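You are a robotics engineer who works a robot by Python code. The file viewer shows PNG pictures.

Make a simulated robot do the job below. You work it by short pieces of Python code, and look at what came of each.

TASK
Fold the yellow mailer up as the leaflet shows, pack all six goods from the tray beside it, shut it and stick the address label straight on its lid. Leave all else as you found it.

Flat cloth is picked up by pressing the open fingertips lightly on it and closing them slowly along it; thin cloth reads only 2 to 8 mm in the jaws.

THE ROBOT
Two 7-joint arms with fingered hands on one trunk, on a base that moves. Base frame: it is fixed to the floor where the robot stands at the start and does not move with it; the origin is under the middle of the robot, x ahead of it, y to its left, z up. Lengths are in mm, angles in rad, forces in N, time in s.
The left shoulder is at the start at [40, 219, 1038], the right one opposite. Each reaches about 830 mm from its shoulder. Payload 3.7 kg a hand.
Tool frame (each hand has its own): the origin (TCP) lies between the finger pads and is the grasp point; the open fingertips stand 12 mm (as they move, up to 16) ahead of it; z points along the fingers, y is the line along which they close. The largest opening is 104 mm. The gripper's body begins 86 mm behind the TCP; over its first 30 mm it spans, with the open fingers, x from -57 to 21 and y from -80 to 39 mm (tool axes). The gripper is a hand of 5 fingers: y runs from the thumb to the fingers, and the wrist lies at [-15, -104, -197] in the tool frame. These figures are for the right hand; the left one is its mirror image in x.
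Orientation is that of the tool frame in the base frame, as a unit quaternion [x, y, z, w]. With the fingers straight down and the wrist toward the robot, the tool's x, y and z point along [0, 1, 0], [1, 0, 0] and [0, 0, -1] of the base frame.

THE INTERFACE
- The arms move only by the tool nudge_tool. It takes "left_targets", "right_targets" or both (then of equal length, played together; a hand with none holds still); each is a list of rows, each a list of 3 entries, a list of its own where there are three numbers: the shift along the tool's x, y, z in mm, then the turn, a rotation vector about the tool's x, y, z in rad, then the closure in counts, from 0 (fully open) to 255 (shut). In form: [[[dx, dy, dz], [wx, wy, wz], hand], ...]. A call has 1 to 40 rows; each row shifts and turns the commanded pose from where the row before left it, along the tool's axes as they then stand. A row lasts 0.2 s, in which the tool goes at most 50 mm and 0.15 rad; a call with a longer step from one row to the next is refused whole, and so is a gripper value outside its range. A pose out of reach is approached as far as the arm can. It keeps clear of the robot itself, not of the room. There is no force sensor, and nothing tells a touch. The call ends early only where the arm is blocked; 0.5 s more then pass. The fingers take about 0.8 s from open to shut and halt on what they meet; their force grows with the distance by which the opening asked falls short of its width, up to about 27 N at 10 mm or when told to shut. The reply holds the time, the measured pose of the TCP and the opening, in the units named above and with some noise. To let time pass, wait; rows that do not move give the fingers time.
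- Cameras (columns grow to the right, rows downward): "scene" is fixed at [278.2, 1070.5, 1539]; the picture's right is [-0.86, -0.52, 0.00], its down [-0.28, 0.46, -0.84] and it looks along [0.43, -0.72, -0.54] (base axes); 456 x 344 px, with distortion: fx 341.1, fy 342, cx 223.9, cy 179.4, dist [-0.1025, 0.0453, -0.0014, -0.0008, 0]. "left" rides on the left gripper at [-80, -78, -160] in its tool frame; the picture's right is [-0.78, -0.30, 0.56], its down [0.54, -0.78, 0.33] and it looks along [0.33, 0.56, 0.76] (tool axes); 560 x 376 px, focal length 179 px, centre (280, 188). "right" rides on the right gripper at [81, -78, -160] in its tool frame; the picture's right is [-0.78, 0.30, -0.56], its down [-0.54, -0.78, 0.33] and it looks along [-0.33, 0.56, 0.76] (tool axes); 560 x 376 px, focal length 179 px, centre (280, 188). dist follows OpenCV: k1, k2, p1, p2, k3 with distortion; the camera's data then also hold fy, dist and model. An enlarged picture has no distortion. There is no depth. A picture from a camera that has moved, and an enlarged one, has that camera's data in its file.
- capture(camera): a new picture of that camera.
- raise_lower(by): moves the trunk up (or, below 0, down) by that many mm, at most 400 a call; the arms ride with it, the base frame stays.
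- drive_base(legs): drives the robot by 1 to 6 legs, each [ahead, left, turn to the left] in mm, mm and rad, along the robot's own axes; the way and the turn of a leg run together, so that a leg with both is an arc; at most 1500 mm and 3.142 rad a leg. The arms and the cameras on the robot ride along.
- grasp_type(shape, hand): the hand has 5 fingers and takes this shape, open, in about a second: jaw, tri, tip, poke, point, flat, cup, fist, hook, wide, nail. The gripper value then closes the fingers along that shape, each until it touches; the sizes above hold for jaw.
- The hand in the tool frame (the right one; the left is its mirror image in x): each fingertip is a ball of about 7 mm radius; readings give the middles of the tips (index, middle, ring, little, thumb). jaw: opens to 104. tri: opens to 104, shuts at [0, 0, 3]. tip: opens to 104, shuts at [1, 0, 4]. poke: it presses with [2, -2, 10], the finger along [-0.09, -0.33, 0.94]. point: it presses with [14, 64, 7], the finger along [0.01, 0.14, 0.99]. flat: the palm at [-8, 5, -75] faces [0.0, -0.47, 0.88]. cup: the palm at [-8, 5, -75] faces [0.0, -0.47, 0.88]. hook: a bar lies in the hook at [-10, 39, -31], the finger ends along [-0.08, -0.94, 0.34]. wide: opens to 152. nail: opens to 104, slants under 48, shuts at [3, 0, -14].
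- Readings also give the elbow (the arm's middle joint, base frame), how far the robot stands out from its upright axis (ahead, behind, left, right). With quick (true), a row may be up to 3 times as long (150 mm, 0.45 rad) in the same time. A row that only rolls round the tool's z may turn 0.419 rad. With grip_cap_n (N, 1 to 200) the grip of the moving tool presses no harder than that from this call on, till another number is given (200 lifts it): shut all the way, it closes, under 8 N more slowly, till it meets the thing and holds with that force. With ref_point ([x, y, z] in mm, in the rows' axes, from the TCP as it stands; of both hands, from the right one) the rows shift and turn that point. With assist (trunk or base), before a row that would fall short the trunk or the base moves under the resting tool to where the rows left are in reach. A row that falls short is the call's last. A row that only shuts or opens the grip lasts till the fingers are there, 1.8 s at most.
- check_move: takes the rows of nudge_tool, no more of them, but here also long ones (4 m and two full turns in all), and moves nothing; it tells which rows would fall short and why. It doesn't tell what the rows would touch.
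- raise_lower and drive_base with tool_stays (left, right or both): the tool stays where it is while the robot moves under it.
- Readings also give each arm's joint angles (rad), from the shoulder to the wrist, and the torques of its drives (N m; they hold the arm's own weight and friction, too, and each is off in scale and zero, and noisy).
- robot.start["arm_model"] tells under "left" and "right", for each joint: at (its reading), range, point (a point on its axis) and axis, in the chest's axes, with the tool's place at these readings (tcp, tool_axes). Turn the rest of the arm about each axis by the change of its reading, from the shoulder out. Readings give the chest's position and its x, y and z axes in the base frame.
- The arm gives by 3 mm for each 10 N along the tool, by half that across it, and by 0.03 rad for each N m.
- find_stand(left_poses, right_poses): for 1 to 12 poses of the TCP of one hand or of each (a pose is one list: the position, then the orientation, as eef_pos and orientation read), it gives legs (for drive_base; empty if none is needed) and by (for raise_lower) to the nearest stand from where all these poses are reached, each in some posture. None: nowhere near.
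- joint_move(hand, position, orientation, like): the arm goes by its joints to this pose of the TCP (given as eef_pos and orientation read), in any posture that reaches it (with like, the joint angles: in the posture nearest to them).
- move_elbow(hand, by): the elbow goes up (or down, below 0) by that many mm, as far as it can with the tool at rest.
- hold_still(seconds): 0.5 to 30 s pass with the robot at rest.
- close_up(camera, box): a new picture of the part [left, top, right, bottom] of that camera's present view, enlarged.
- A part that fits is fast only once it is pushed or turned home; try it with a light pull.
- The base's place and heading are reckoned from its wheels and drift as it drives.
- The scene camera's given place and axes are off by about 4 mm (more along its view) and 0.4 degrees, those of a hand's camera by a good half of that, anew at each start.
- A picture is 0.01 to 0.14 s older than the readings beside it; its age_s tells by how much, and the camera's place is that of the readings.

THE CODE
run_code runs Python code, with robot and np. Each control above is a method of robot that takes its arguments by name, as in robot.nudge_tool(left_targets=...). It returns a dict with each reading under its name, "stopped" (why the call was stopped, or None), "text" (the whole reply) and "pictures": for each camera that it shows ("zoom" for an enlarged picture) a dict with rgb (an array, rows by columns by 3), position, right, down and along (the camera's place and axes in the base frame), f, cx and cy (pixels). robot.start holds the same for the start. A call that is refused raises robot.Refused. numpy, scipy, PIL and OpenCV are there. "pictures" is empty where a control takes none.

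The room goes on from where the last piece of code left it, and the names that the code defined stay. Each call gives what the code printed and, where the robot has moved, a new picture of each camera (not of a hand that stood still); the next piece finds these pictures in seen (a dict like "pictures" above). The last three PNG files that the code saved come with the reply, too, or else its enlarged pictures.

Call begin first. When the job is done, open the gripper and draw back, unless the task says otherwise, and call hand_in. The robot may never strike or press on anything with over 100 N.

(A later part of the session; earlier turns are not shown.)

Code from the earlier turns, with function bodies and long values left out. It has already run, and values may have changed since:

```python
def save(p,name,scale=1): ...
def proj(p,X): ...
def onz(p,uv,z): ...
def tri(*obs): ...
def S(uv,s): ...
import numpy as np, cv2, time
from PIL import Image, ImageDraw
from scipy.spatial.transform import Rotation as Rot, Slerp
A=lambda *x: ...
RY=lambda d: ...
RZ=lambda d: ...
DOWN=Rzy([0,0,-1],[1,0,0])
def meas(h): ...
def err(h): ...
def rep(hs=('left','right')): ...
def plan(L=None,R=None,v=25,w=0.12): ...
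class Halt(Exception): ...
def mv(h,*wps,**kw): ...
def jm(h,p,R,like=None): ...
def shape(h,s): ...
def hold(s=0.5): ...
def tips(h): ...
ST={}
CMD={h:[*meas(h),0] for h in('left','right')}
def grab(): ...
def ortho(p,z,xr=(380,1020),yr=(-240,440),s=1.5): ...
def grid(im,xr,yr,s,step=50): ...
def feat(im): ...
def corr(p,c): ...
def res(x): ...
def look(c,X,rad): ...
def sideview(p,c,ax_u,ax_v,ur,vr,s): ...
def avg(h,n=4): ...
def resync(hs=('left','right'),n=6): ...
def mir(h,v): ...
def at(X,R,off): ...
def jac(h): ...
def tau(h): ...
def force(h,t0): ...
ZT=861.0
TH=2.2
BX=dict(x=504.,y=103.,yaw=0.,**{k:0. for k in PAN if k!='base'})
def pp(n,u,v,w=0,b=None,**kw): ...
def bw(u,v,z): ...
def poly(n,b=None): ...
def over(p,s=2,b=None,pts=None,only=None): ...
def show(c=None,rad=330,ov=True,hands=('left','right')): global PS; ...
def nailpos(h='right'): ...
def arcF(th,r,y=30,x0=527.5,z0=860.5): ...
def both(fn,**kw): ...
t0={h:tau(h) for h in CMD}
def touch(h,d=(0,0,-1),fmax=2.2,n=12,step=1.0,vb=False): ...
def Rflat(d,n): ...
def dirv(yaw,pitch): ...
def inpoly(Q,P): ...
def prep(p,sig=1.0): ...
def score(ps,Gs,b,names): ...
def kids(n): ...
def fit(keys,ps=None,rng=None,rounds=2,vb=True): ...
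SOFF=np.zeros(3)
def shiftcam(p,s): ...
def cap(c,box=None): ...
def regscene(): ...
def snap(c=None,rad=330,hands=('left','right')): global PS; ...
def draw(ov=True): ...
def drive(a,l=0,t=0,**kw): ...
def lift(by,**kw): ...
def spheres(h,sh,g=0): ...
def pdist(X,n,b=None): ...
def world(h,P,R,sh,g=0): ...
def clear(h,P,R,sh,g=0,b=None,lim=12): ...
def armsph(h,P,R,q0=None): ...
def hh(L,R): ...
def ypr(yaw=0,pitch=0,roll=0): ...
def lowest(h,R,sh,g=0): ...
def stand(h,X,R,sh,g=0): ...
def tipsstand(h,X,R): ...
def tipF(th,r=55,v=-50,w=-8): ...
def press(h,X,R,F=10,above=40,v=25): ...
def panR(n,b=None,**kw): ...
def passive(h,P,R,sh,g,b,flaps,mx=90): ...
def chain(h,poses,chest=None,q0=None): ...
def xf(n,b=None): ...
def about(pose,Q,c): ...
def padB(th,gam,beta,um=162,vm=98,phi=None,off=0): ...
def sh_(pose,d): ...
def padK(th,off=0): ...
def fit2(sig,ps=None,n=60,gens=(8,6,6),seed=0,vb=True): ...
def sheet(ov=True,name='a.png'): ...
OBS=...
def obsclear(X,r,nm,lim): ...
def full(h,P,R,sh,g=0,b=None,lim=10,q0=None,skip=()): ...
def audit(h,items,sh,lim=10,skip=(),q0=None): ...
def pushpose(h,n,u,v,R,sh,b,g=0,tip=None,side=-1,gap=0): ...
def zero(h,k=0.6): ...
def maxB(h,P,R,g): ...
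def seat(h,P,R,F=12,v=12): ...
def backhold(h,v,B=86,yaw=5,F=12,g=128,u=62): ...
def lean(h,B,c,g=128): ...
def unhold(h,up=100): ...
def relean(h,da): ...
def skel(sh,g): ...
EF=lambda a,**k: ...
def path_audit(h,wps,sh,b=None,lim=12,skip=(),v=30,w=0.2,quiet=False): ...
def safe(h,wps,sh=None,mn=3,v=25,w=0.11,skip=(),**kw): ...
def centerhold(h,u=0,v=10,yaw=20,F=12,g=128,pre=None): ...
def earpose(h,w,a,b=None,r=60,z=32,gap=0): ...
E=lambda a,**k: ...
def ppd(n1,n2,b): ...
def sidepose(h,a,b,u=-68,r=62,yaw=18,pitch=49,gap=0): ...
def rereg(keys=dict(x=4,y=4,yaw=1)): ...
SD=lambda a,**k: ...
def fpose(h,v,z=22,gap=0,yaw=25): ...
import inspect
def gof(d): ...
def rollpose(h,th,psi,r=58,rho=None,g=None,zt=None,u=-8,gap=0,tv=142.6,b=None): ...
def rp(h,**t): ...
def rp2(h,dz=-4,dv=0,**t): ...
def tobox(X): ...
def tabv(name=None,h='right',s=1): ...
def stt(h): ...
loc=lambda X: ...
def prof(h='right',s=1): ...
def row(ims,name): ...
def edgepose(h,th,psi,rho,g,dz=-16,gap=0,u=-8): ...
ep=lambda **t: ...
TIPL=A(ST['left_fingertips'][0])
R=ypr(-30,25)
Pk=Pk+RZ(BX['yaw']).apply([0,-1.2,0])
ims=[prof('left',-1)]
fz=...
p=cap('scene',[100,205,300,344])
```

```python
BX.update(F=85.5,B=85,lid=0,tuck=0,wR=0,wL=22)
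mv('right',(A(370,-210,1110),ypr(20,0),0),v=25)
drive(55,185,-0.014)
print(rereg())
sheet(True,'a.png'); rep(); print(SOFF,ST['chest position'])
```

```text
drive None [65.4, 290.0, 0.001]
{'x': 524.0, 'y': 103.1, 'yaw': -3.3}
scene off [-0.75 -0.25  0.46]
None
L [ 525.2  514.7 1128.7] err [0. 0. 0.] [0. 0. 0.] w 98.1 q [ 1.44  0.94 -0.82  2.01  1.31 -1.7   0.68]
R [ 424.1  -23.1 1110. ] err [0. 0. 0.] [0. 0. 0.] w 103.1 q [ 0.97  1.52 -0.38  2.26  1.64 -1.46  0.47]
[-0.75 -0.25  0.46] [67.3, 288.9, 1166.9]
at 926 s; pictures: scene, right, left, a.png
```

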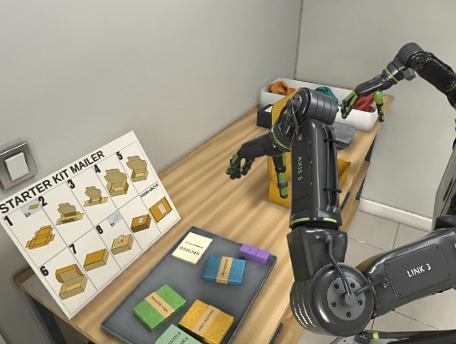

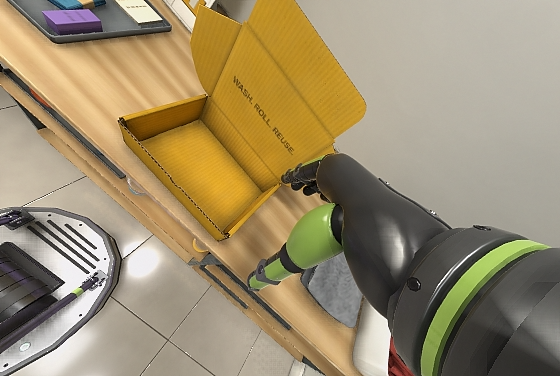

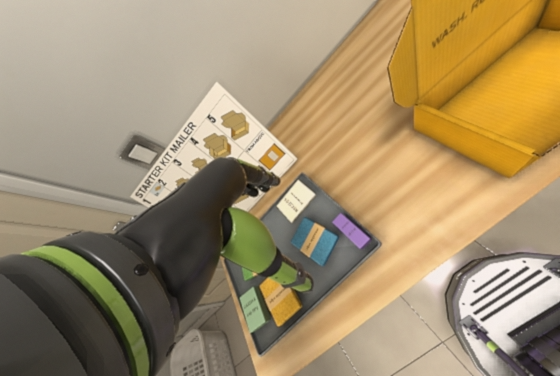

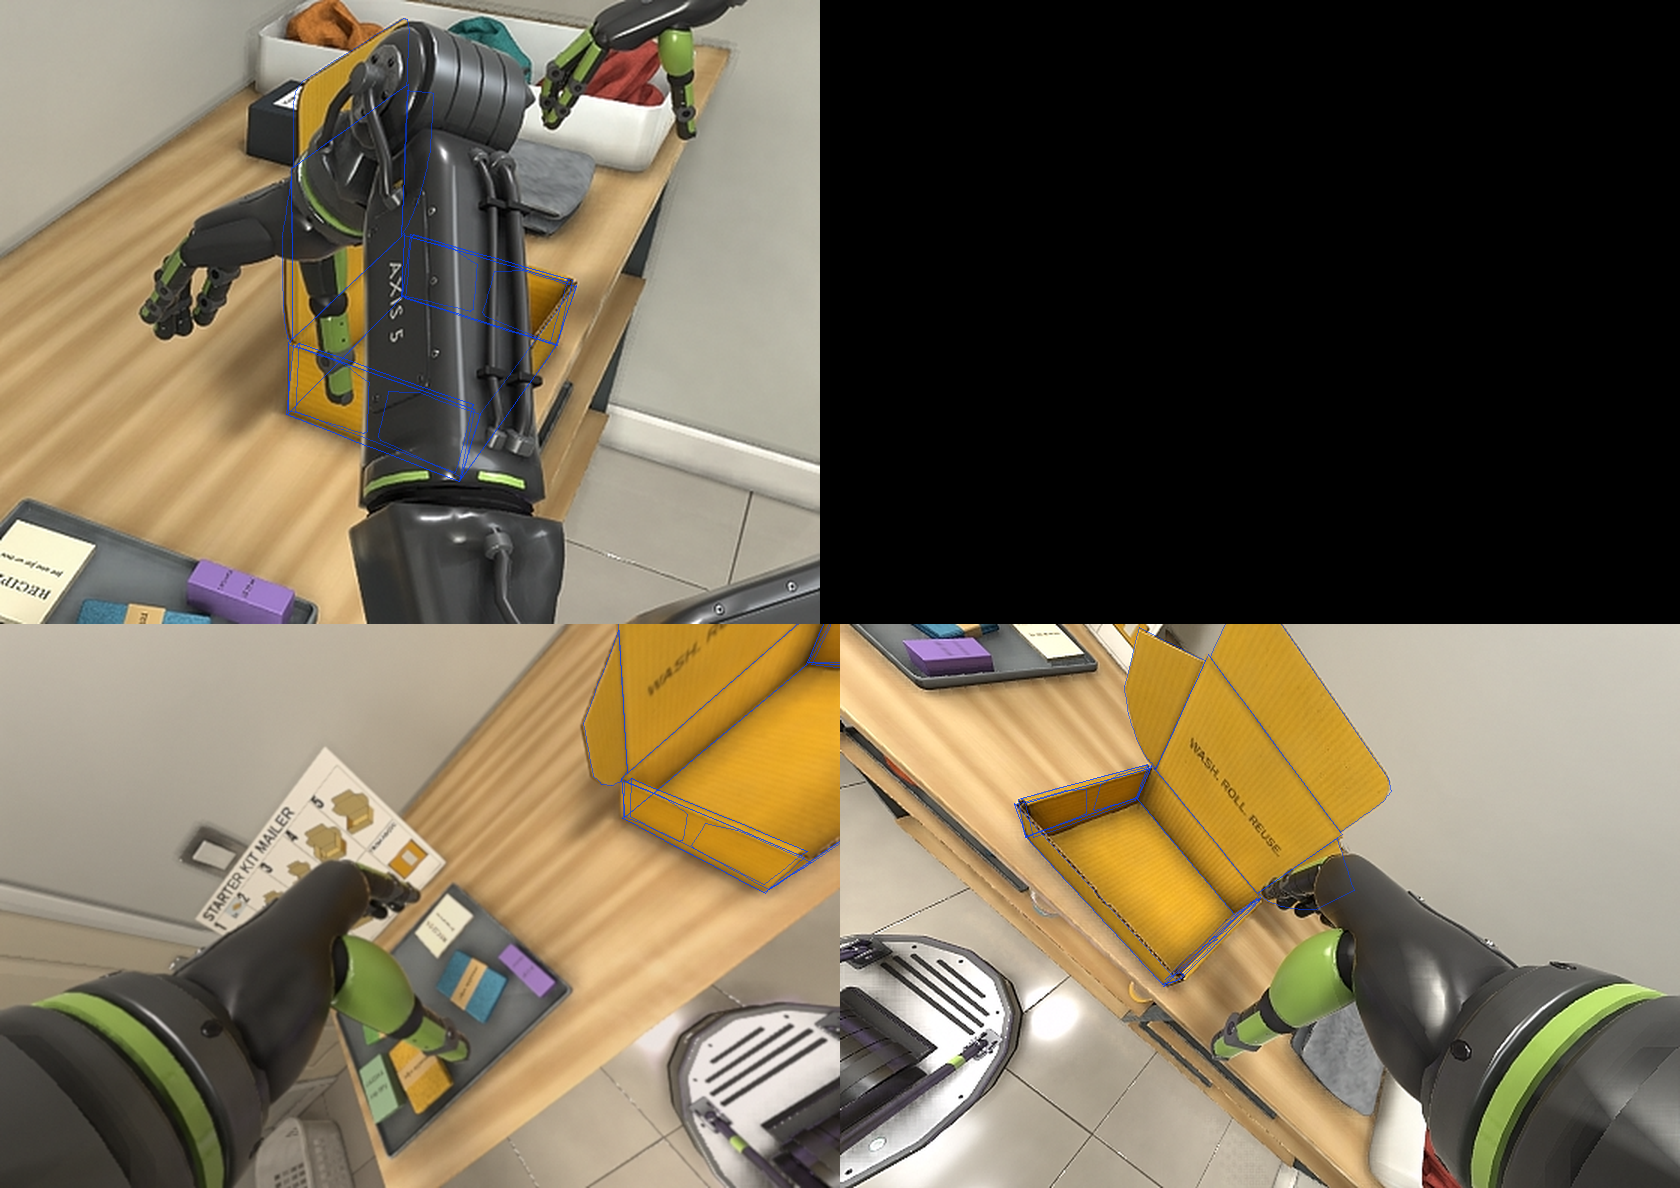

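```python
G1=cap('scene',[100,205,284,344]); save(G1,'a.png',3)
safe('left',[(A(600,780,1060),ypr(3,0),0)],v=25); zero('left')
G2=look('left',A(620,620,870),150); save(G2,'b.png',2.5)
G3=look('left',A(600,760,870),110); save(G3,'c.png',2.5)
```

```text
left path: ikerr 0.000 margin 0.34 {}
at 930 s; pictures: scene, left, a.png, b.png, c.png
```

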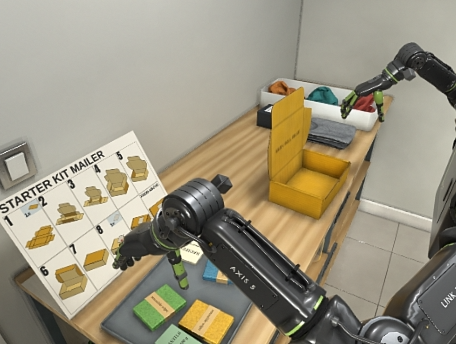

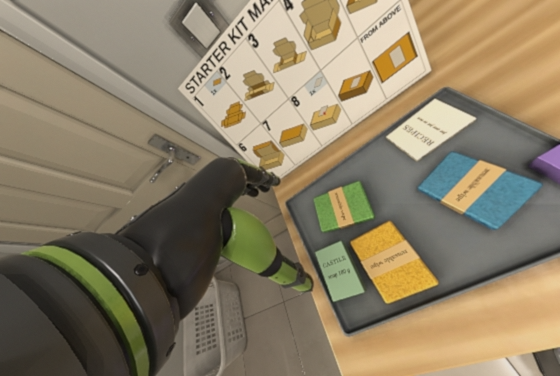

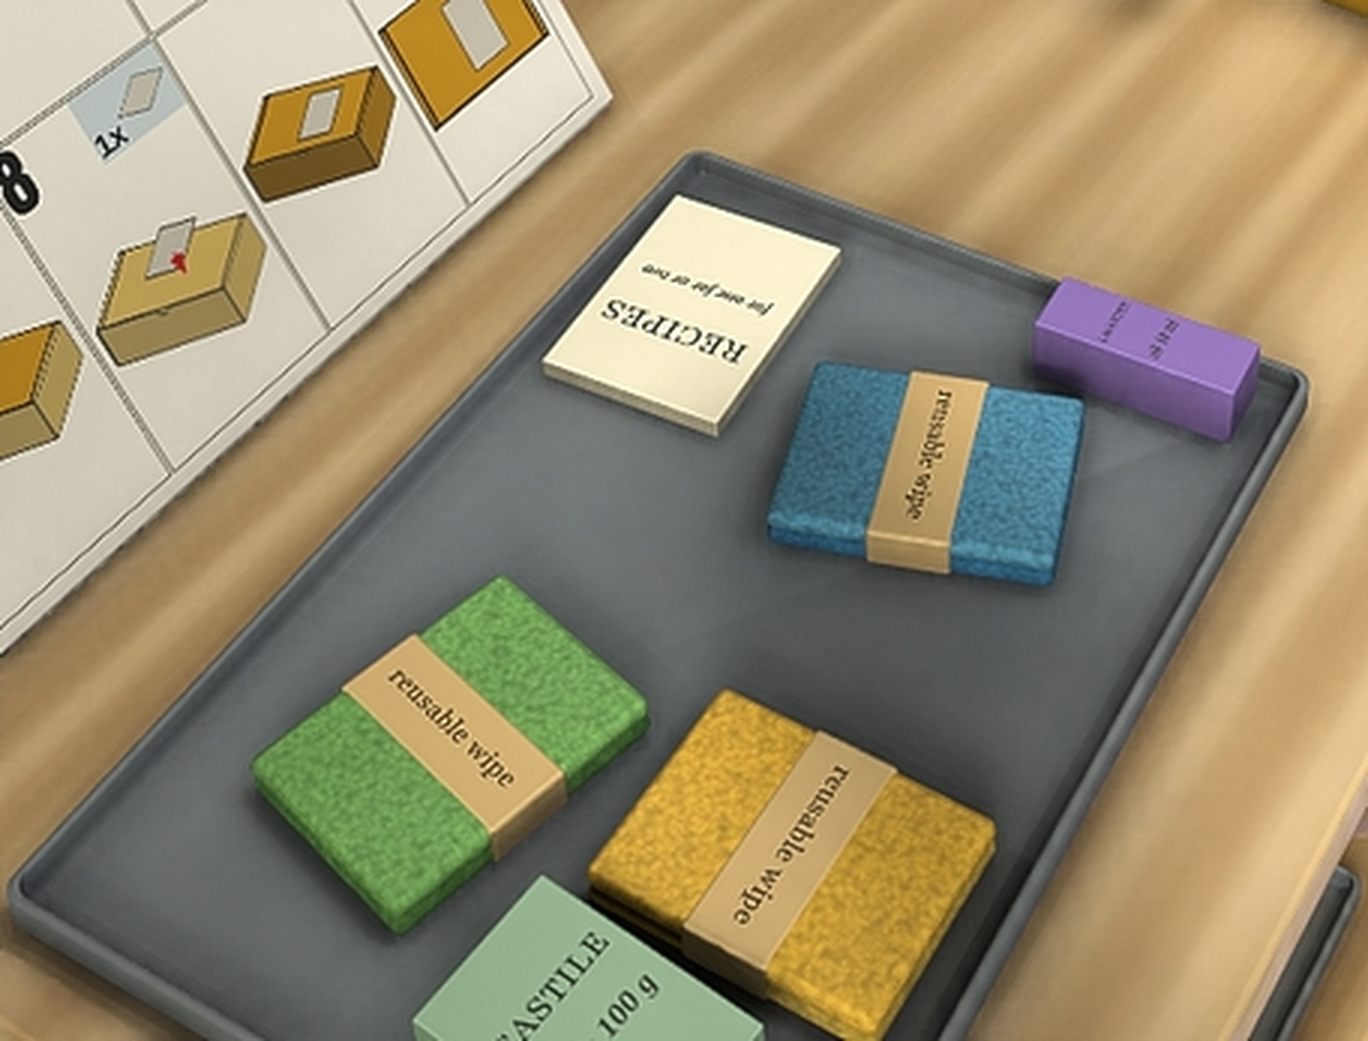

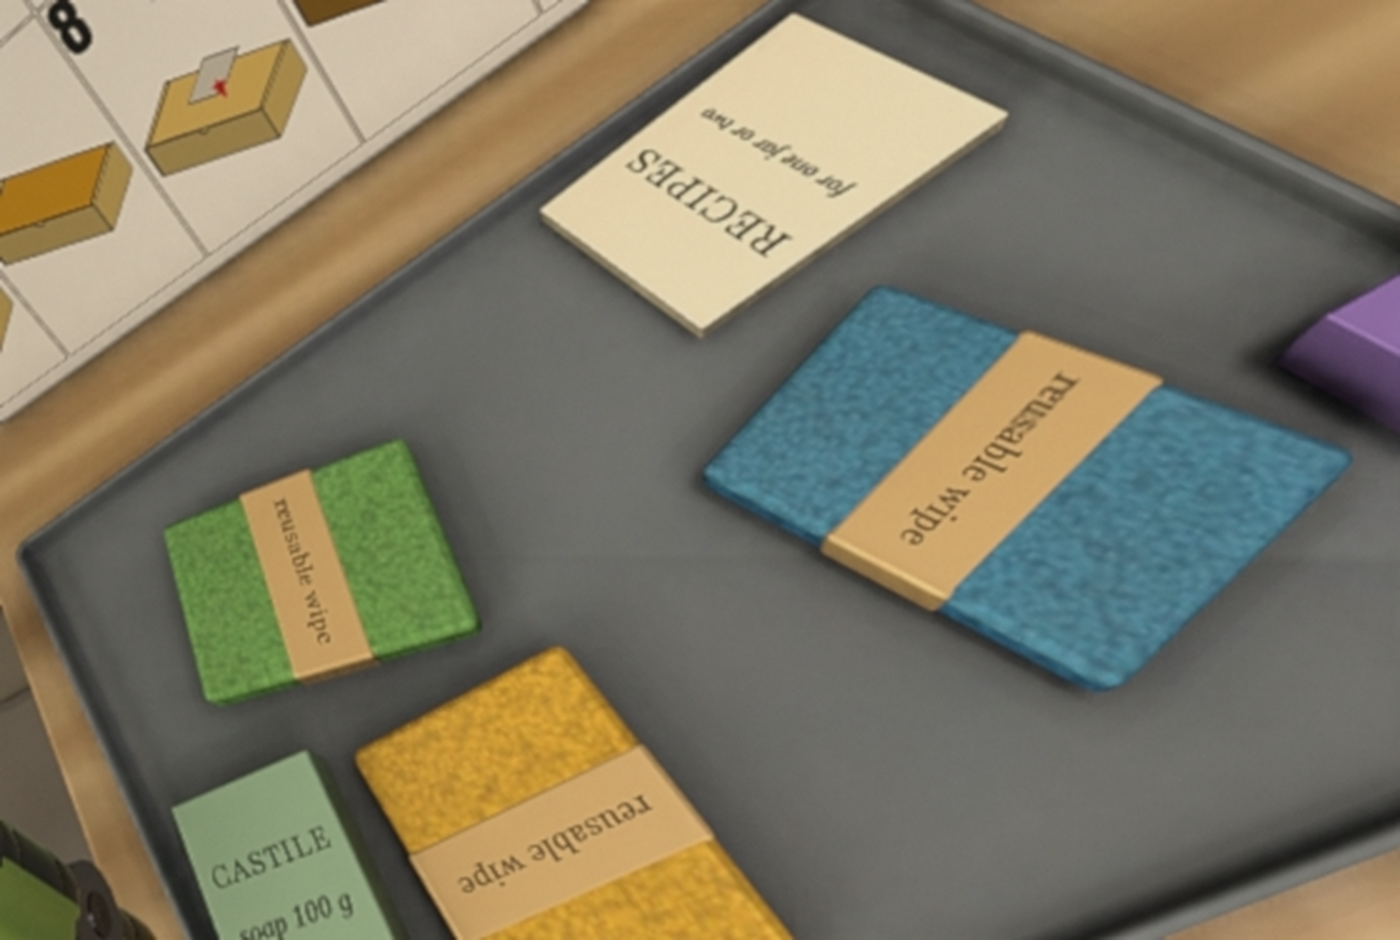

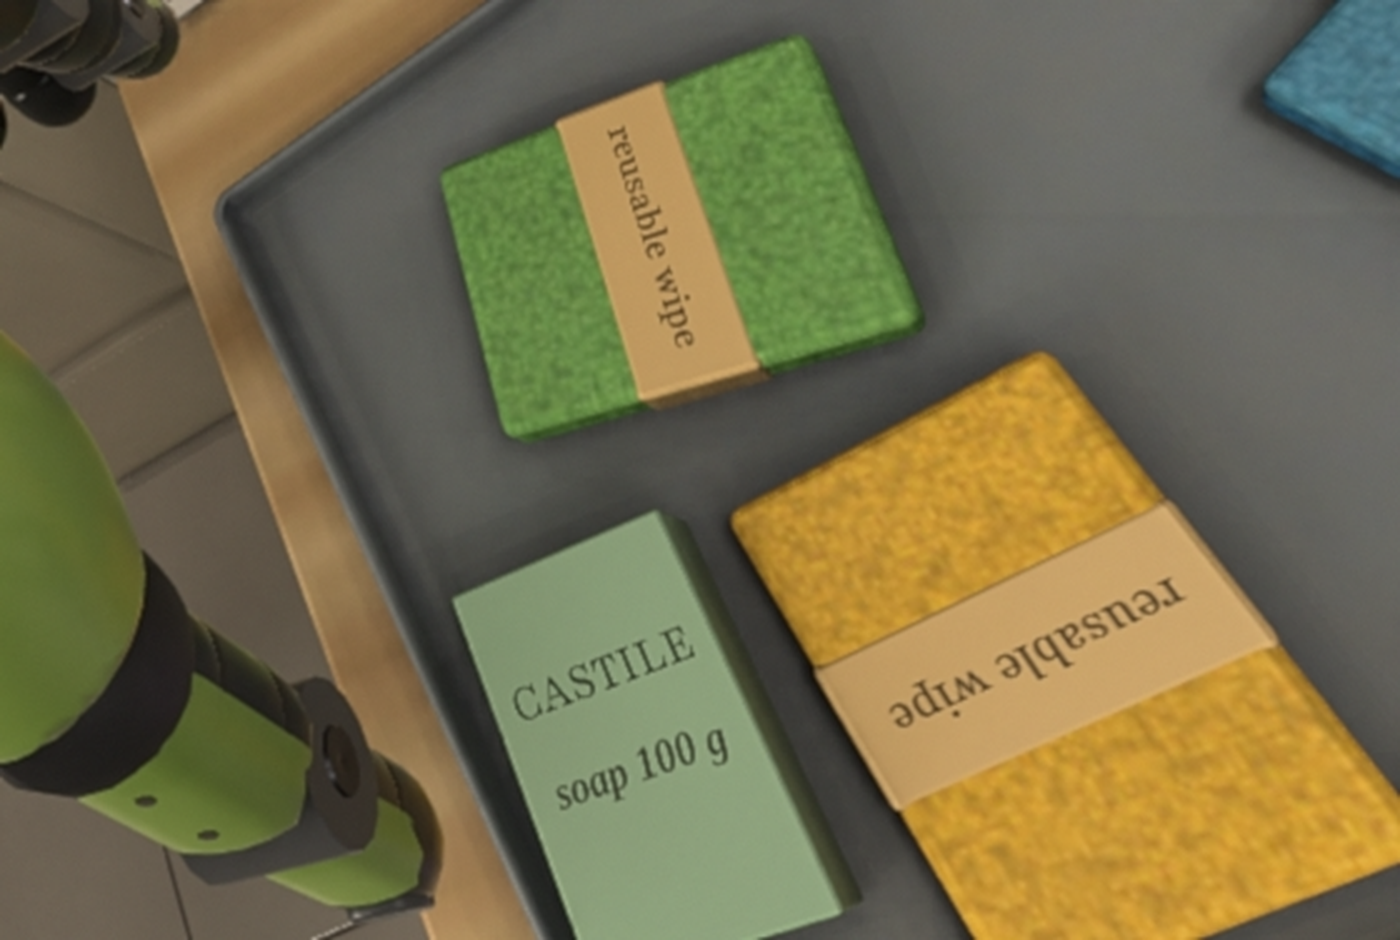

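```python
def T2(pa,a,sa,pb,b,sb):
    r=tri((pa,S(a,sa)),(pb,S(b,sb))); return r
print(T2(G1,(680,196),3,G2,(794,14),2.5))
D={'book':(G2,[((680,196),(794,14)),((841,247),(1007,113)),((714,426),(700,329)),((543,361),(541,211))]),
'blueband':(G2,[((911,372),(1025,331)),((989,381),(1163,379)),((951,546),(943,598)),((868,531),(826,536))]),
'blue':(G2,[((817,362),(878,284)),((1085,397),(1355,455)),((1055,560),(1112,688)),((768,515),(703,470))]),
'greenband':(G3,[((415,633),(663,81)),((562,772),(760,360)),((490,836),(642,396)),((342,690),(557,121))]),
'green':(G3,[((500,573),(803,35)),((650,708),(921,315)),((396,912),(508,435)),((249,765),(440,172))]),
'yelband':(G3,[((822,730),(1168,502)),((896,767),(1277,640)),((766,970),(897,808)),((683,930),(815,668))]),
'yel':(G3,[((724,687),(1045,349)),((588,868),(729,518))]),
'soap':(G3,[((543,875),(659,510)),((764,1025),(842,911)),((414,1021),(453,598))]),
'oil':(G2,[((1035,323),(1322,317)),((1035,362),(1281,356))])}
TRI={}
for k,(pb,L) in D.items():
    out=[T2(G1,a,3,pb,b,2.5) for a,b in L]; X=A([o[0] if isinstance(o,tuple) else o for o in out]); TRI[k]=X
    print(k,(X-A(0,0,ZT)).round(1).tolist(),'sides',np.linalg.norm(X-np.roll(X,-1,0),axis=1).round(1))
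```

```text
(array([730.151, 511.923, 891.302]), [2.1, 2.1])
book [[730.2, 511.9, 30.3], [665.1, 498.9, 23.8], [656.7, 593.0, 17.9], [724.4, 602.9, 23.0]] sides [66.7 94.7 68.6 91.5]
blueband [[608.0, 539.9, 23.1], [581.9, 529.4, 22.9], [556.2, 599.4, 21.9], [582.0, 609.9, 24.6]] sides [28.2 74.6 28.  74.7]
blue [[638.8, 554.2, 24.8], [549.3, 518.0, 21.6], [523.6, 587.3, 22.1], [613.9, 621.9, 25.6]] sides [96.6 74.  96.7 72.1]
greenband [[682.3, 719.6, 25.6], [611.9, 734.1, 22.7], [617.2, 761.7, 21.4], [688.5, 747.1, 24.0]] sides [72.  28.1 72.8 28.3]
green [[674.0, 687.0, 25.7], [605.1, 700.0, 19.2], [623.9, 795.1, 22.1], [695.0, 781.2, 21.9]] sides [70.4 97.  72.4 96.6]
yelband [[552.7, 681.9, 23.6], [526.0, 680.9, 23.2], [523.0, 755.2, 22.6], [551.0, 756.5, 20.8]] sides [26.7 74.4 28.1 74.7]
yel [[587.5, 683.9, 23.1], [584.1, 756.8, 25.0]] sides [72.9 72.9]
soap [[590.7, 768.4, 31.5], [511.0, 772.6, 30.8], [593.2, 821.1, 31.3]] sides [79.8 95.5 52.8]
oil [[577.6, 504.1, 31.8], [576.5, 505.5, 13.9]] sides [18. 18.]
at 930 s; pictures: none, as the robot has not moved
```

```python
def vedge(p,top,bot,s,ztop):
    X=onz(p,S(top,s),ZT+ztop); zs=np.arange(-10,ztop,.1); uv=proj(p,np.c_[np.full(len(zs),X[0]),np.full(len(zs),X[1]),ZT+zs]); return round(ztop-zs[np.linalg.norm(uv-A(S(bot,s)),axis=1).argmin()],1)
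print('book th',vedge(G1,(714,426),(716,437),3,12),'oil h',vedge(G1,(1234,391),(1228,440),3,31),'band',vedge(G1,(490,836),(494,862),3,22.5),vedge(G1,(951,546),(950,573),3,22.5),'soap',vedge(G3,(842,911),(861,899),2.5,31))
for z in(8,11,14,20):
    a=A([onz(G1,S(q[0],3),ZT+z) for q in D['book'][1]])[:,:2]; b_=A([onz(G2,S(q[1],2.5),ZT+z) for q in D['book'][1]])[:,:2]
    print(z,a.round(0).tolist(),b_.round(0).tolist(),np.linalg.norm(a-np.roll(a,-1,0),axis=1).round(1))
a=A([onz(G1,S(q,3),ZT+31) for q in[(1066,278),(1260,343),(1234,391),(1035,323)]])[:,:2]; print('oil',a.round(1).tolist(),np.linalg.norm(a-np.roll(a,-1,0),axis=1).round(1))
for z in(12,16):
    print('tray rim',z,A([onz(G1,S(q,3),ZT+z) for q in[(695,148),(1312,378),(6,885)]])[:,:2].round(0).tolist())
for z in(22.5,):
  for k,G in(('blueband',G2),('greenband',G3),('yelband',G3)):
    a=A([onz(G1,S(q[0],3),ZT+z) for q in D[k][1]])[:,:2].mean(0); b_=A([onz(G,S(q[1],2.5),ZT+z) for q in D[k][1]])[:,:2].mean(0); print(k,a.round(1),b_.round(1))
print(G1['position'],G2['position'])
```

```text
book th 5.7 oil h 24.8 band 12.8 13.5 soap 20.7
8 [[743.0, 493.0], [672.0, 484.0], [660.0, 585.0], [733.0, 592.0]] [[747.0, 499.0], [674.0, 491.0], [663.0, 591.0], [735.0, 599.0]] [ 71.8 102.1  73.  100.1]
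11 [[741.0, 495.0], [670.0, 486.0], [659.0, 587.0], [731.0, 595.0]] [[745.0, 501.0], [673.0, 493.0], [662.0, 592.0], [733.0, 600.0]] [ 71.5 101.7  72.7  99.6]
14 [[739.0, 498.0], [669.0, 489.0], [657.0, 590.0], [729.0, 597.0]] [[743.0, 503.0], [672.0, 494.0], [660.0, 592.0], [732.0, 600.0]] [ 71.2 101.2  72.4  99.2]
20 [[735.0, 503.0], [665.0, 494.0], [653.0, 594.0], [725.0, 601.0]] [[739.0, 506.0], [669.0, 498.0], [658.0, 594.0], [728.0, 602.0]] [ 70.5 100.3  71.7  98.3]
oil [[577.9, 474.3], [502.3, 467.0], [500.2, 493.0], [576.4, 500.6]] [76.  26.1 76.5 26.3]
tray rim 12 [[753.0, 470.0], [485.0, 455.0], [732.0, 844.0]]
tray rim 16 [[750.0, 473.0], [484.0, 459.0], [729.0, 846.0]]
blueband [580.2 567.3] [584.4 571.2]
greenband [648.5 739.9] [652.4 741.3]
yelband [535.7 717.2] [540.6 719.9]
[ 271.05  1072.104 1535.095] [ 522.698  700.429 1222.684]
at 930 s; pictures: none, as the robot has not moved
```

```python
safe('left',[(A(640,600,1010),ypr(3,0),0)],v=25); zero('left')
G4=look('left',A(620,520,875),120); save(G4,'a.png',2.5)
G5=look('left',A(705,545,870),62); save(G5,'b.png',2.5)
G6=look('left',A(540,490,880),55); save(G6,'c.png',2.5)
print(G4['position'])
```

```text
left path: ikerr 0.000 margin 0.61 {}
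[ 563.394  519.925 1167.984]
at 933 s; pictures: scene, left, a.png, b.png, c.png
```

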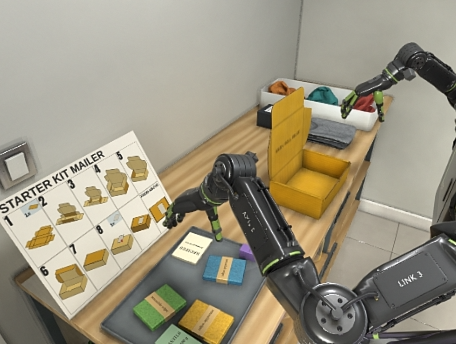

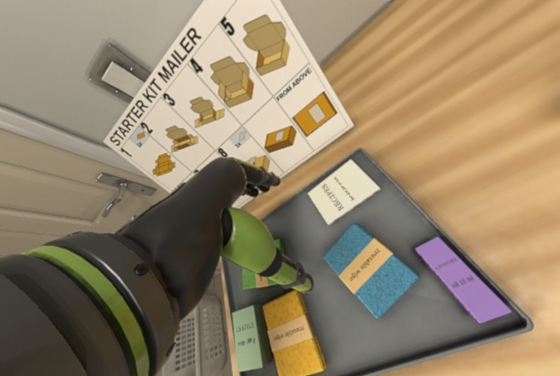

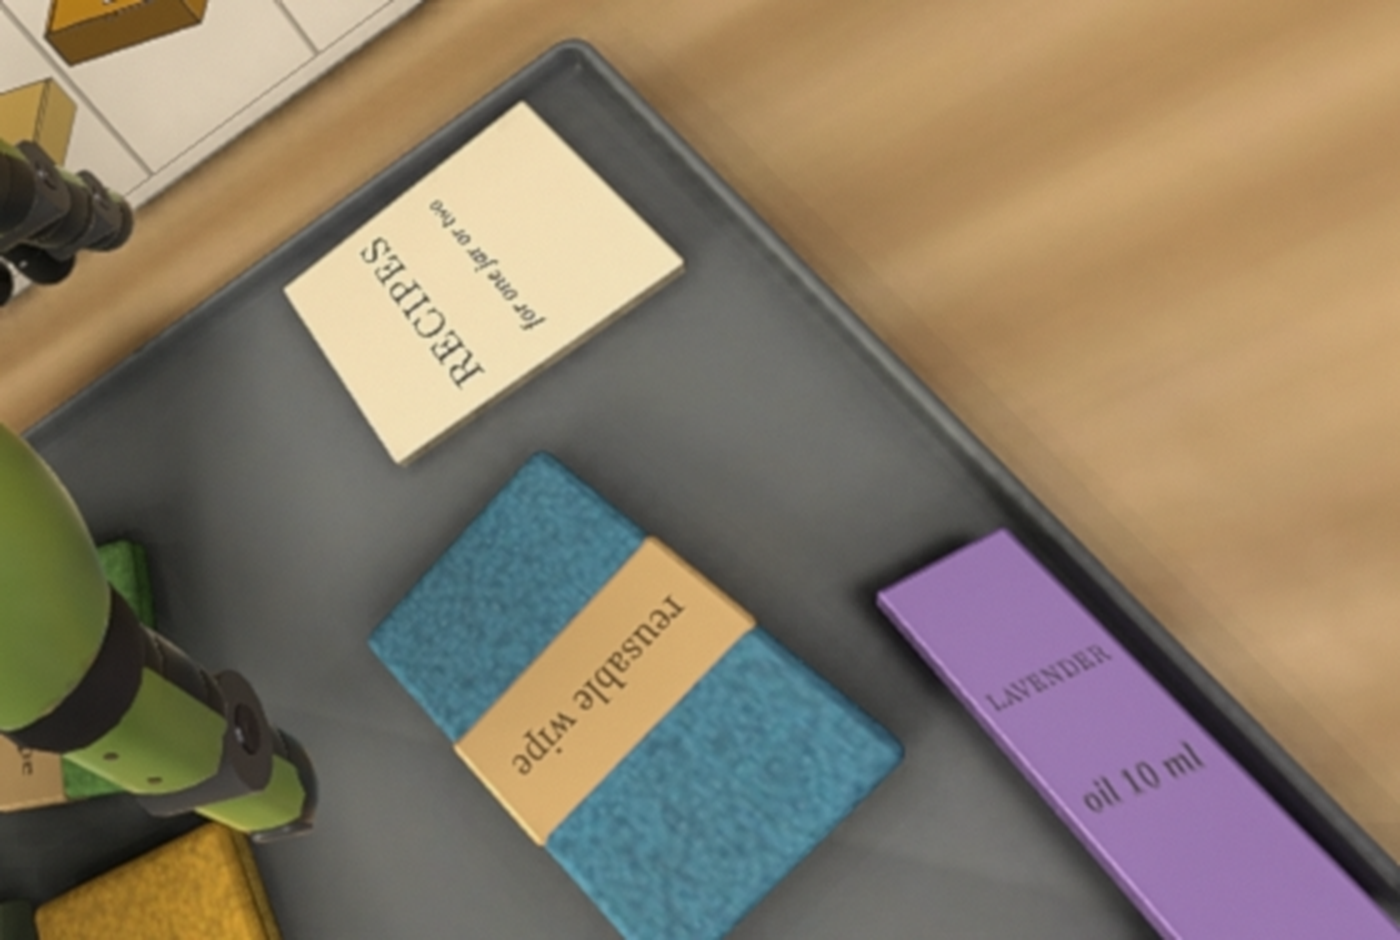

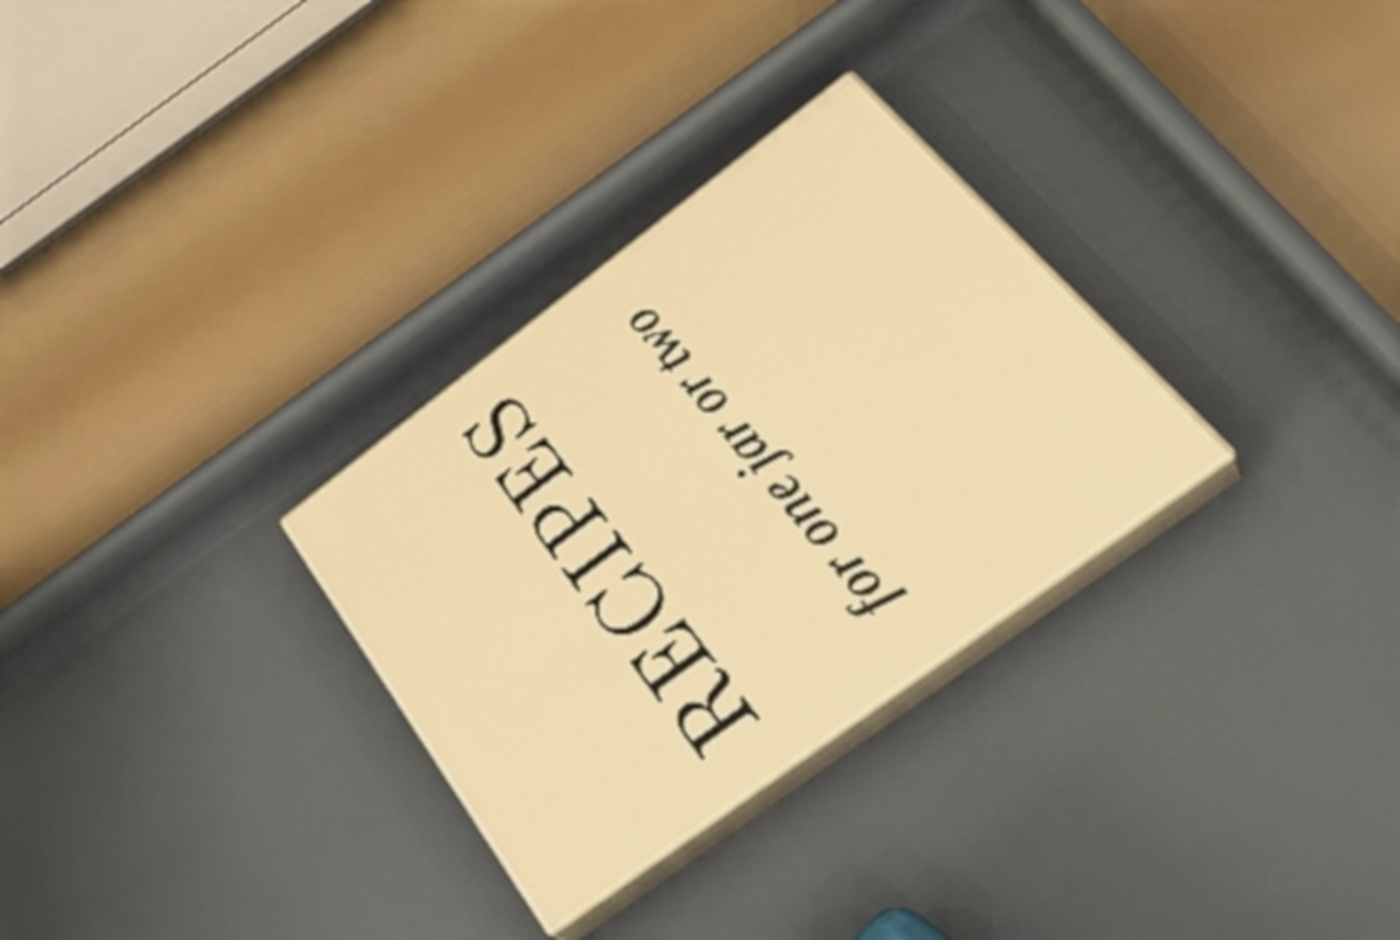

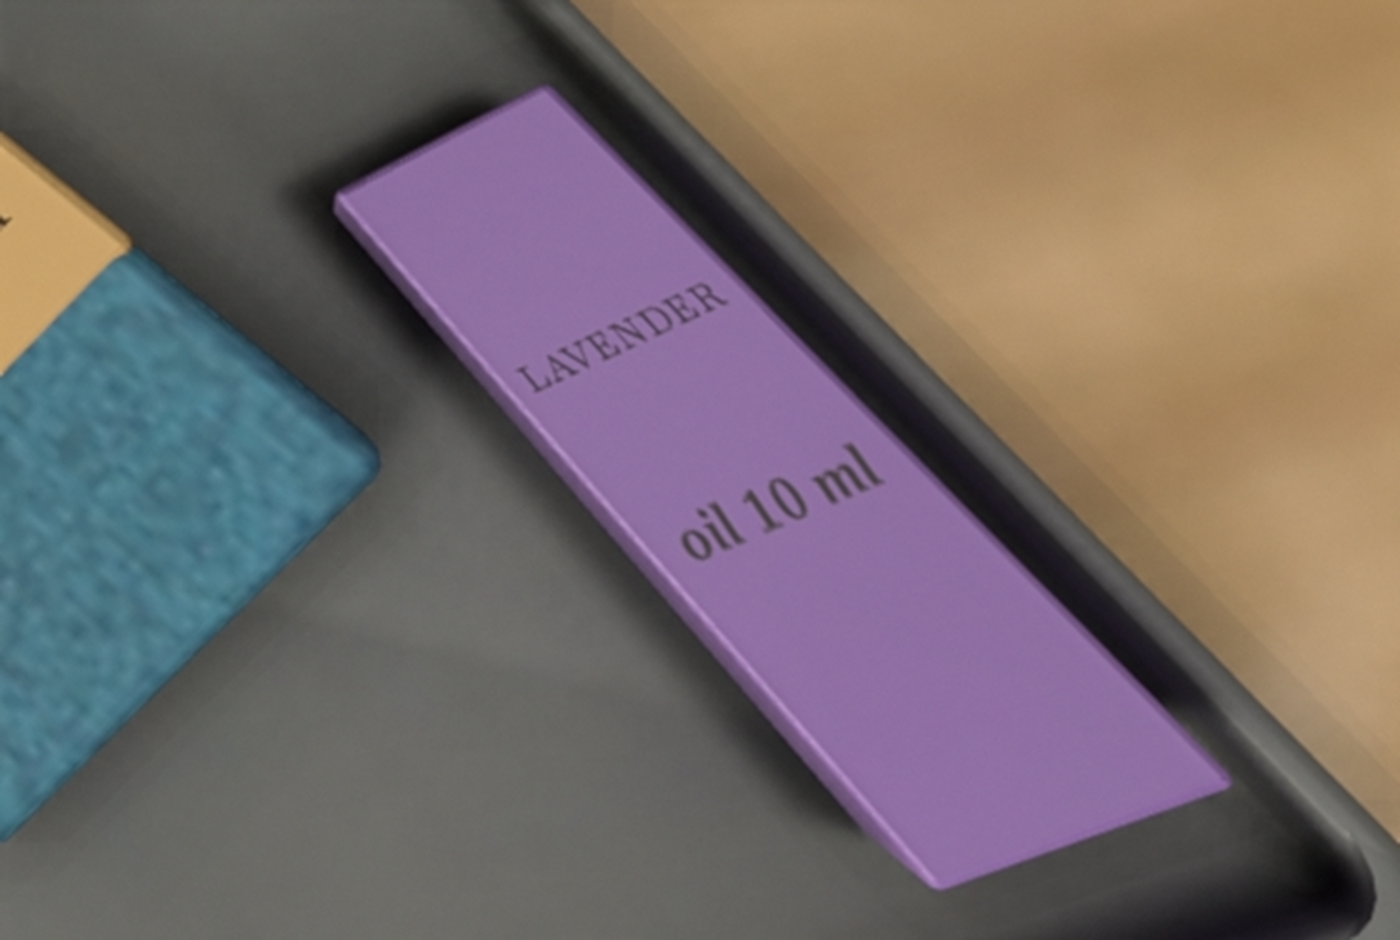

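```python
for nm,L in dict(book=[((794,14),(523,101)),((1007,113),(683,260)),((700,329),(398,461)),((541,211),(284,289))],blueband=[((1025,331),(648,537)),((1163,379),(753,620)),((943,598),(541,842)),((826,536),(457,743))],oil=[((1322,317),(880,593))]).items():
    out=[T2(G2,a,2.5,G4,b,2.5) for a,b in L]; print(nm,[(np.round(o[0]-A(0,0,ZT),1).tolist(),o[1][0]) for o in out])
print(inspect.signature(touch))
R=ypr(3.3,0)
mv('left',(A(678,655,930),R,200),v=25); zero('left'); mv('left',(A(678,655,886),R),v=8); hold(); t0['left']=tau('left')
for z in(880,877,874,871,868):
    mv('left',(A(678,655,z),R),v=2); hold(); f=force('left',t0['left']); print(z,f.round(1),err('left')[0].round(1),(tips('left')[:,2]-ZT-7).round(1))
    if f[2]>7: break
mv('left',(A(678,655,940),R),v=10)
```

```text
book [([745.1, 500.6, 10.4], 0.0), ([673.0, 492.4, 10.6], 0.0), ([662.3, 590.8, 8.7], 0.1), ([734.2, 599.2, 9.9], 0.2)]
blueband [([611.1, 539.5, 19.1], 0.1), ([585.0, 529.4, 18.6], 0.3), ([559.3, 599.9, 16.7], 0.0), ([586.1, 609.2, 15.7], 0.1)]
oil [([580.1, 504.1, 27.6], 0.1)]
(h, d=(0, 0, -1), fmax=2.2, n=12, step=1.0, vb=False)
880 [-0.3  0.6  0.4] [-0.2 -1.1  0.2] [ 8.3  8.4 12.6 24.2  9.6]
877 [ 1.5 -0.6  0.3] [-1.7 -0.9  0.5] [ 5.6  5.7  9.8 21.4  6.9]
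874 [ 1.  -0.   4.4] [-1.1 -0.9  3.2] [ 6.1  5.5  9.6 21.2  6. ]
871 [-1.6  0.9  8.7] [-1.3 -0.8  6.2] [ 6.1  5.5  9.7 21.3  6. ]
at 944 s; pictures: scene, left
```

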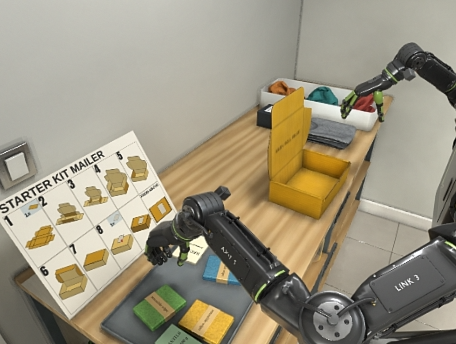

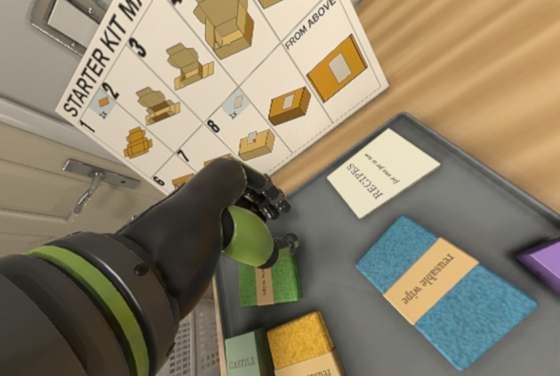

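```python
src='''
ZF=4.3
def rect(p,pts,s,z):
    return A([onz(p,S(q,s),ZT+z) for q in pts])[:,:2]
def hd(a,b): return float(np.degrees(np.arctan2(*(b-a)[::-1])))
def boxdist(X,it):
    q=RZ(-it['hd']).apply(X-A(it['c'][0],it['c'][1],ZT+it['z']+it['s'][2]/2)); return np.linalg.norm(np.maximum(abs(q)-A(it['s'])/2,0),axis=1)
def goodsclear(h,P,R,sh,g,skip=(),lim=8):
    X,r,nm=world(h,P,R,sh,g); out={}
    for k,it in IT.items():
        if k in skip: continue
        d=boxdist(X,it)-r; i=d.argmin()
        if d[i]<lim: out[k]=(round(float(d[i]),1),str(nm[i]))
    d=np.linalg.norm(X[:,None]-RIM[None],axis=-1).min(1)-r-2.5; i=d.argmin()
    if d[i]<lim: out['rim']=(round(float(d[i]),1),str(nm[i]))
    return out
def gw(w): return float(np.clip(255*(1-w/104),0,255))
def wyaw(yaw,pitch=0): return RZ(yaw)*RY(-pitch)*DOWN
'''
exec(src); open('lib13.py','w').write(src)
IT={}
a=rect(G3,[(659,510),(842,911),(453,598)],2.5,27); IT['soap']=dict(c=(a[1]+a[2])/2,hd=hd(a[1],a[0]),s=(np.linalg.norm(a[0]-a[1]),np.linalg.norm(a[0]-a[2]),23),z=ZF)
a=rect(G6,[(547,86),(1232,785),(940,885),(337,197)],2.5,29); IT['oil']=dict(c=a.mean(0),hd=hd(a[1]+a[2],a[0]+a[3]),s=(np.linalg.norm(a[0]-a[1]),np.linalg.norm(a[0]-a[3]),25),z=ZF)
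for k,G,pts in(('green',G3,[q[1] for q in D['greenband'][1]]),('yellow',G3,[q[1] for q in D['yelband'][1]]),('blue',G4,[(648,537),(753,620),(541,842),(457,743)])):
    a=rect(G,pts,2.5,18)
    n=(a[0]+a[3]-a[1]-a[2]) if k=='green' else (a[0]+a[1]-a[2]-a[3])
    IT[k]=dict(c=a.mean(0),hd=hd(0*n,n)+90,s=(98,np.linalg.norm(n)/2,14),z=ZF)
a=rect(G5,[(851,70),(1235,452),(555,932),(279,521)],2.5,10); IT['book']=dict(c=a.mean(0),hd=hd(a[0]+a[1],a[2]+a[3]),s=(np.linalg.norm(a[0]-a[3]),np.linalg.norm(a[0]-a[1]),6),z=ZF)
for k,it in IT.items(): print(k,it['c'].round(1),round(it['hd'],1),np.round(it['s'],1))
rim=rect(G4,[(575,38),(1400,905),(25,440)],2.5,13); rim2=rect(G3,[(215,205),(548,940),(500,0)],2.5,13); rim3=rect(G6,[(1375,870),(1350,940)],2.5,13); print(rim.round(0),rim2.round(0),rim3.round(0))
```

```text
soap [554.8 799.3] -3.2 [80.7 53.6 23. ]
oil [542.5 487.8] 4.8 [76.9 27.3 25. ]
green [654.2 741.8] 78.5 [98.  74.4 14. ]
yellow [540.8 720.2] 1.8 [98.  75.3 14. ]
blue [585.5 569.3] 20.3 [98. 74. 14.]
book [703.3 545.7] 96.6 [99.3 72.8  6. ]
[[753. 477.]
 [507. 466.]
 [738. 718.]] [[732. 851.]
 [526. 840.]
 [737. 746.]] [[493. 464.]
 [489. 470.]]
at 944 s; pictures: none, as the robot has not moved
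```

```python
cs=A([(750.5,479.5),(729.5,848.5),(471.5,834.5),(492.5,465.5)])
RIM=np.vstack([np.c_[a+(b_-a)*np.linspace(0,1,120)[:,None],np.full(120,ZT+13.)] for a,b_ in zip(cs,np.roll(cs,-1,0))])
for k in('tray','oil','goods'): OBS.pop(k,None)
# name: (yaw of tool y, width gripped, TCP z, tool-x offset of item centre, place u, v, z of support)
PL={'oil':(IT['oil']['hd'],IT['oil']['s'][0],27,2.5,-42,-46,TH),'soap':(IT['soap']['hd'],IT['soap']['s'][0],20,6,20,-46,TH),
'yellow':(IT['yellow']['hd']-90,74.5,17,5,4,55,TH),'green':(IT['green']['hd']-90,74.5,17,5,4,55,TH+14),'blue':(IT['blue']['hd']-90,74.5,17,5,4,55,TH+28)}
def pickpose(k):
    yaw,w,z,ox=PL[k][:4]; R=wyaw(yaw); return at(A(*IT[k]['c'],ZT+z),R,A(ox,0,0)),R
def placepose(k):
    yaw,w,z,ox,u,v,zs=PL[k]; R=ypr(-90,0); return at(bw(u,v,z-ZF+zs),R,A(ox,0,0)),R
for k in PL:
    P,R=pickpose(k); g=gw(PL[k][1]+14); q,e,m,o=full('left',P,R,'jaw',g); print(k,'pick e%.3f m%.2f el%.2f'%(e,m,q[3]),goodsclear('left',P,R,'jaw',g))
    P,R=placepose(k); q,e,m,o=full('left',P,R,'jaw',gw(PL[k][1]+10),lim=15); print('   place e%.3f m%.2f el%.2f'%(e,m,q[3]),o)
```

```text
oil pick e0.000 m0.42 el2.09 {'oil': (5.8, 'index3'), 'rim': (2.7, 'thumb3')}
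   place e0.000 m0.22 el1.18 {'base': (12, 'middle3'), 'eFR': (15, 'middle1'), 'iR': (11, 'middle1'), 'table': (14, 'middle3')}
soap pick e0.000 m0.98 el1.53 {'soap': (4.6, 'index3')}
   place e0.001 m0.11 el0.80 {'base': (5, 'middle3'), 'eBR': (14, 'middle2'), 'iR': (10, 'middle2'), 'table': (7, 'middle3')}
yellow pick e0.000 m0.39 el1.04 {'soap': (-5.7, 'thumb3'), 'yellow': (5.6, 'index3')}
   place e0.000 m0.47 el1.27 {'base': (2, 'middle3'), 'wL': (13, 'fore'), 'iL': (13, 'thumb2'), 'table': (4, 'middle3')}
green pick e0.000 m1.06 el1.20 {'green': (6.1, 'index3'), 'yellow': (6.0, 'thumb3')}
   place e0.000 m0.47 el1.28 {'wL': (14, 'fore'), 'iL': (13, 'thumb2')}
blue pick e0.000 m0.79 el1.42 {'blue': (6.3, 'index3')}
   place e0.000 m0.47 el1.30 {'iL': (12, 'thumb2')}
at 944 s; pictures: none, as the robot has not moved
```

```python
src='''
def gsafe(wps,sh='jaw',skip=(),mn=2,**kw):
    for P,R,g in plan(L=wps,v=12,w=0.15)['left']:
        o=goodsclear('left',P,R,sh if sh in('jaw','tip') else 'jaw',g,skip,lim=mn)
        if o: print('goods',o,P.round(0)); raise Halt('goods')
    return safe('left',wps,sh=sh if sh in('jaw','tip') else 'jaw',mn=mn,**kw)
def approach(k,extra=14,up=70):
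    P,R=pickpose(k); g=gw(PL[k][1]+extra)
    gsafe([(A(P[0],P[1],max(P[2]+up,CMD['left'][0][2])),R,g),(P+A(0,0,up),R),(P+A(0,0,22),R)],v=25); zero('left'); mv('left',(P+A(0,0,20),R),v=5); hold(); t0['left']=tau('left')
    mv('left',(P,R),v=5); hold(); stt('left')
def grab(k,cap_=12,short=10):
    mv('left',(None,None,gw(PL[k][1]-short)),grip_cap_n=cap_); hold(); stt('left')
def overbox(k):
    P,R=placepose(k); c=CMD['left'][0]
    safe('left',[(A(c[0],c[1],ZT+150),),(A(P[0]-10,(P[1]+c[1])/2+40,ZT+150),Rot.concatenate([CMD['left'][1],R]).mean()),(A(P[0],P[1],ZT+140),R)],sh='jaw',v=22); zero('left')
def putdown(k,extra=10):
    P,R=placepose(k)
    safe('left',[(P+A(0,0,12),R)],sh='jaw',v=14); zero('left',0.4); mv('left',(P+A(0,0,6),R),v=4); hold(); t0['left']=tau('left')
    for dz in(1.5,0,-1.5,-3):
        mv('left',(P+A(0,0,dz),R),v=2); hold(); f=force('left',t0['left'])
        if f[2]>2: break
    print('down',dz,f.round(1))
    mv('left',(None,None,gw(PL[k][1]+extra))); hold()
    mv('left',(CMD['left'][0]+A(0,0,12),),v=5); mv('left',(A(P[0],P[1],ZT+150),),v=18)
    IT[k].update(c=bw(*PL[k][4:6],0)[:2],z=PL[k][6],hd=BX['yaw']+(90 if k in('oil','soap') else 0))
def views(X,rad=90,name='a.png',cams=('left','right','scene')):
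    ims=[]
    for c in cams:
        try: p=look(c,X,rad); ims.append(Image.fromarray(p['rgb']).resize((int(p['rgb'].shape[1]*450/p['rgb'].shape[0]),450),Image.LANCZOS))
        except Exception as e: print(c,e)
    row(ims,name)
'''
exec(src); open('lib14.py','w').write(src)
mv('left',(A(640,600,980),None,0),v=25); shape('left','tri'); print(ST['left_fingertips'])
approach('oil',extra=14)
views(A(*IT['oil']['c'],885),70,cams=('left','scene'))
```

```text
[[-8.2, 58.4, 2.9], [9.2, 60.0, 3.6], [25.5, -7.6, -50.1], [35.9, -10.2, -56.1], [-0.4, -59.9, 1.1]]
left path: ikerr 0.000 margin 0.34 {}
93.2 [[-8.6, 49.2, 5.8], [8.7, 52.5, 4.4], [0.4, -53.4, 3.9]] [-1.   0.7  0.8] [0.  0.  0.3] [-0.3  0.2 -0.2]
at 952 s; pictures: scene, left, a.png
```

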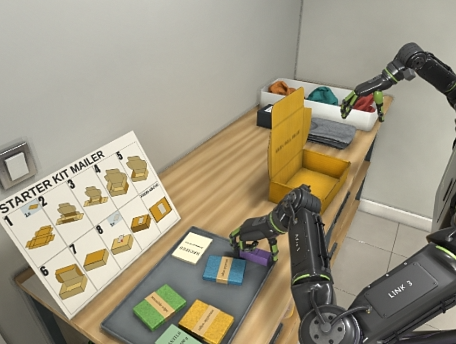

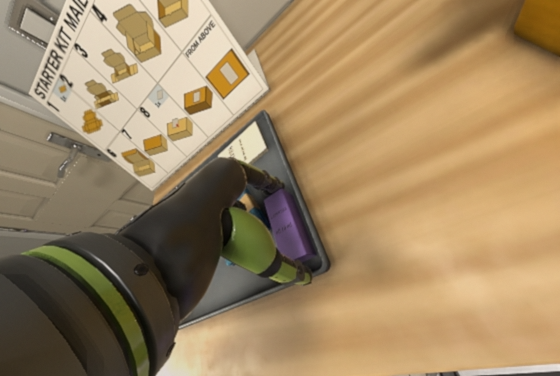

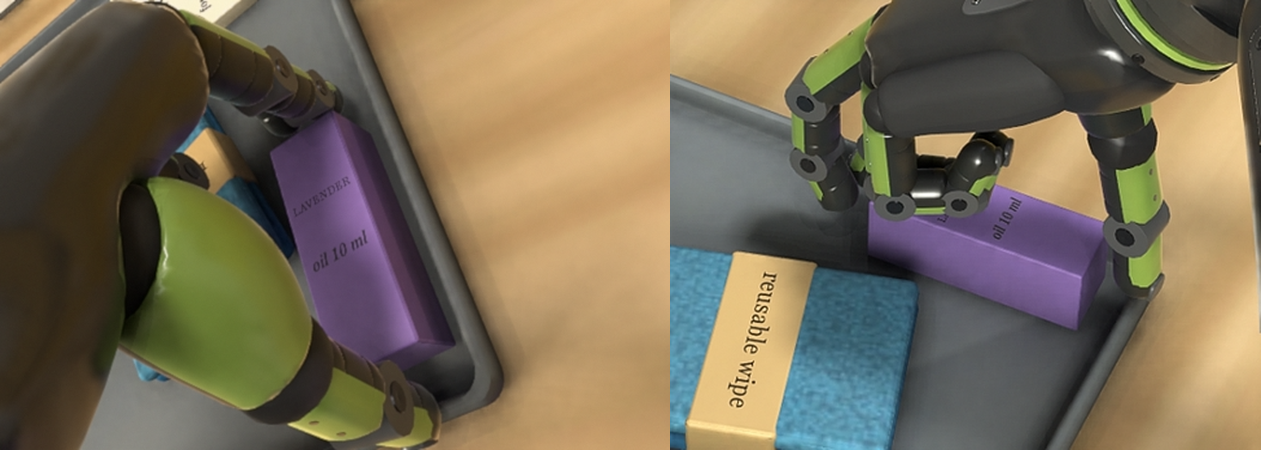

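```python
PL['oil']=(PL['oil'][0],PL['oil'][1],25.5,0.3)+PL['oil'][4:]
mv('left',pickpose('oil'),v=3); hold(); stt('left')
grab('oil',10)
mv('left',(CMD['left'][0]+A(0,0,16),),v=5); mv('left',(CMD['left'][0]+A(0,0,40),),v=12); hold(); stt('left')
views(CMD['left'][0],70,cams=('left','scene'))
```

```text
93.2 [[-9.3, 48.5, 5.4], [8.7, 52.5, 4.4], [0.4, -53.4, 3.9]] [ 0.9  0.1 -0.2] [0.  0.  0.3] [ 0.6 -0.7 -1. ]
77.4 [[-8.1, 46.3, 5.1], [8.0, 44.0, 4.2], [-1.2, -43.7, 4.0]] [ 1.   0.  -0.2] [0.  0.  0.3] [ 0.9  0.  -0.5]
77.3 [[-8.1, 46.3, 5.1], [8.0, 44.0, 4.2], [-1.0, -42.9, 3.1]] [-0.7  0.4  1.5] [-0.1 -0.1  0.3] [-1.5  0.9  0.6]
at 958 s; pictures: scene, left, a.png
```

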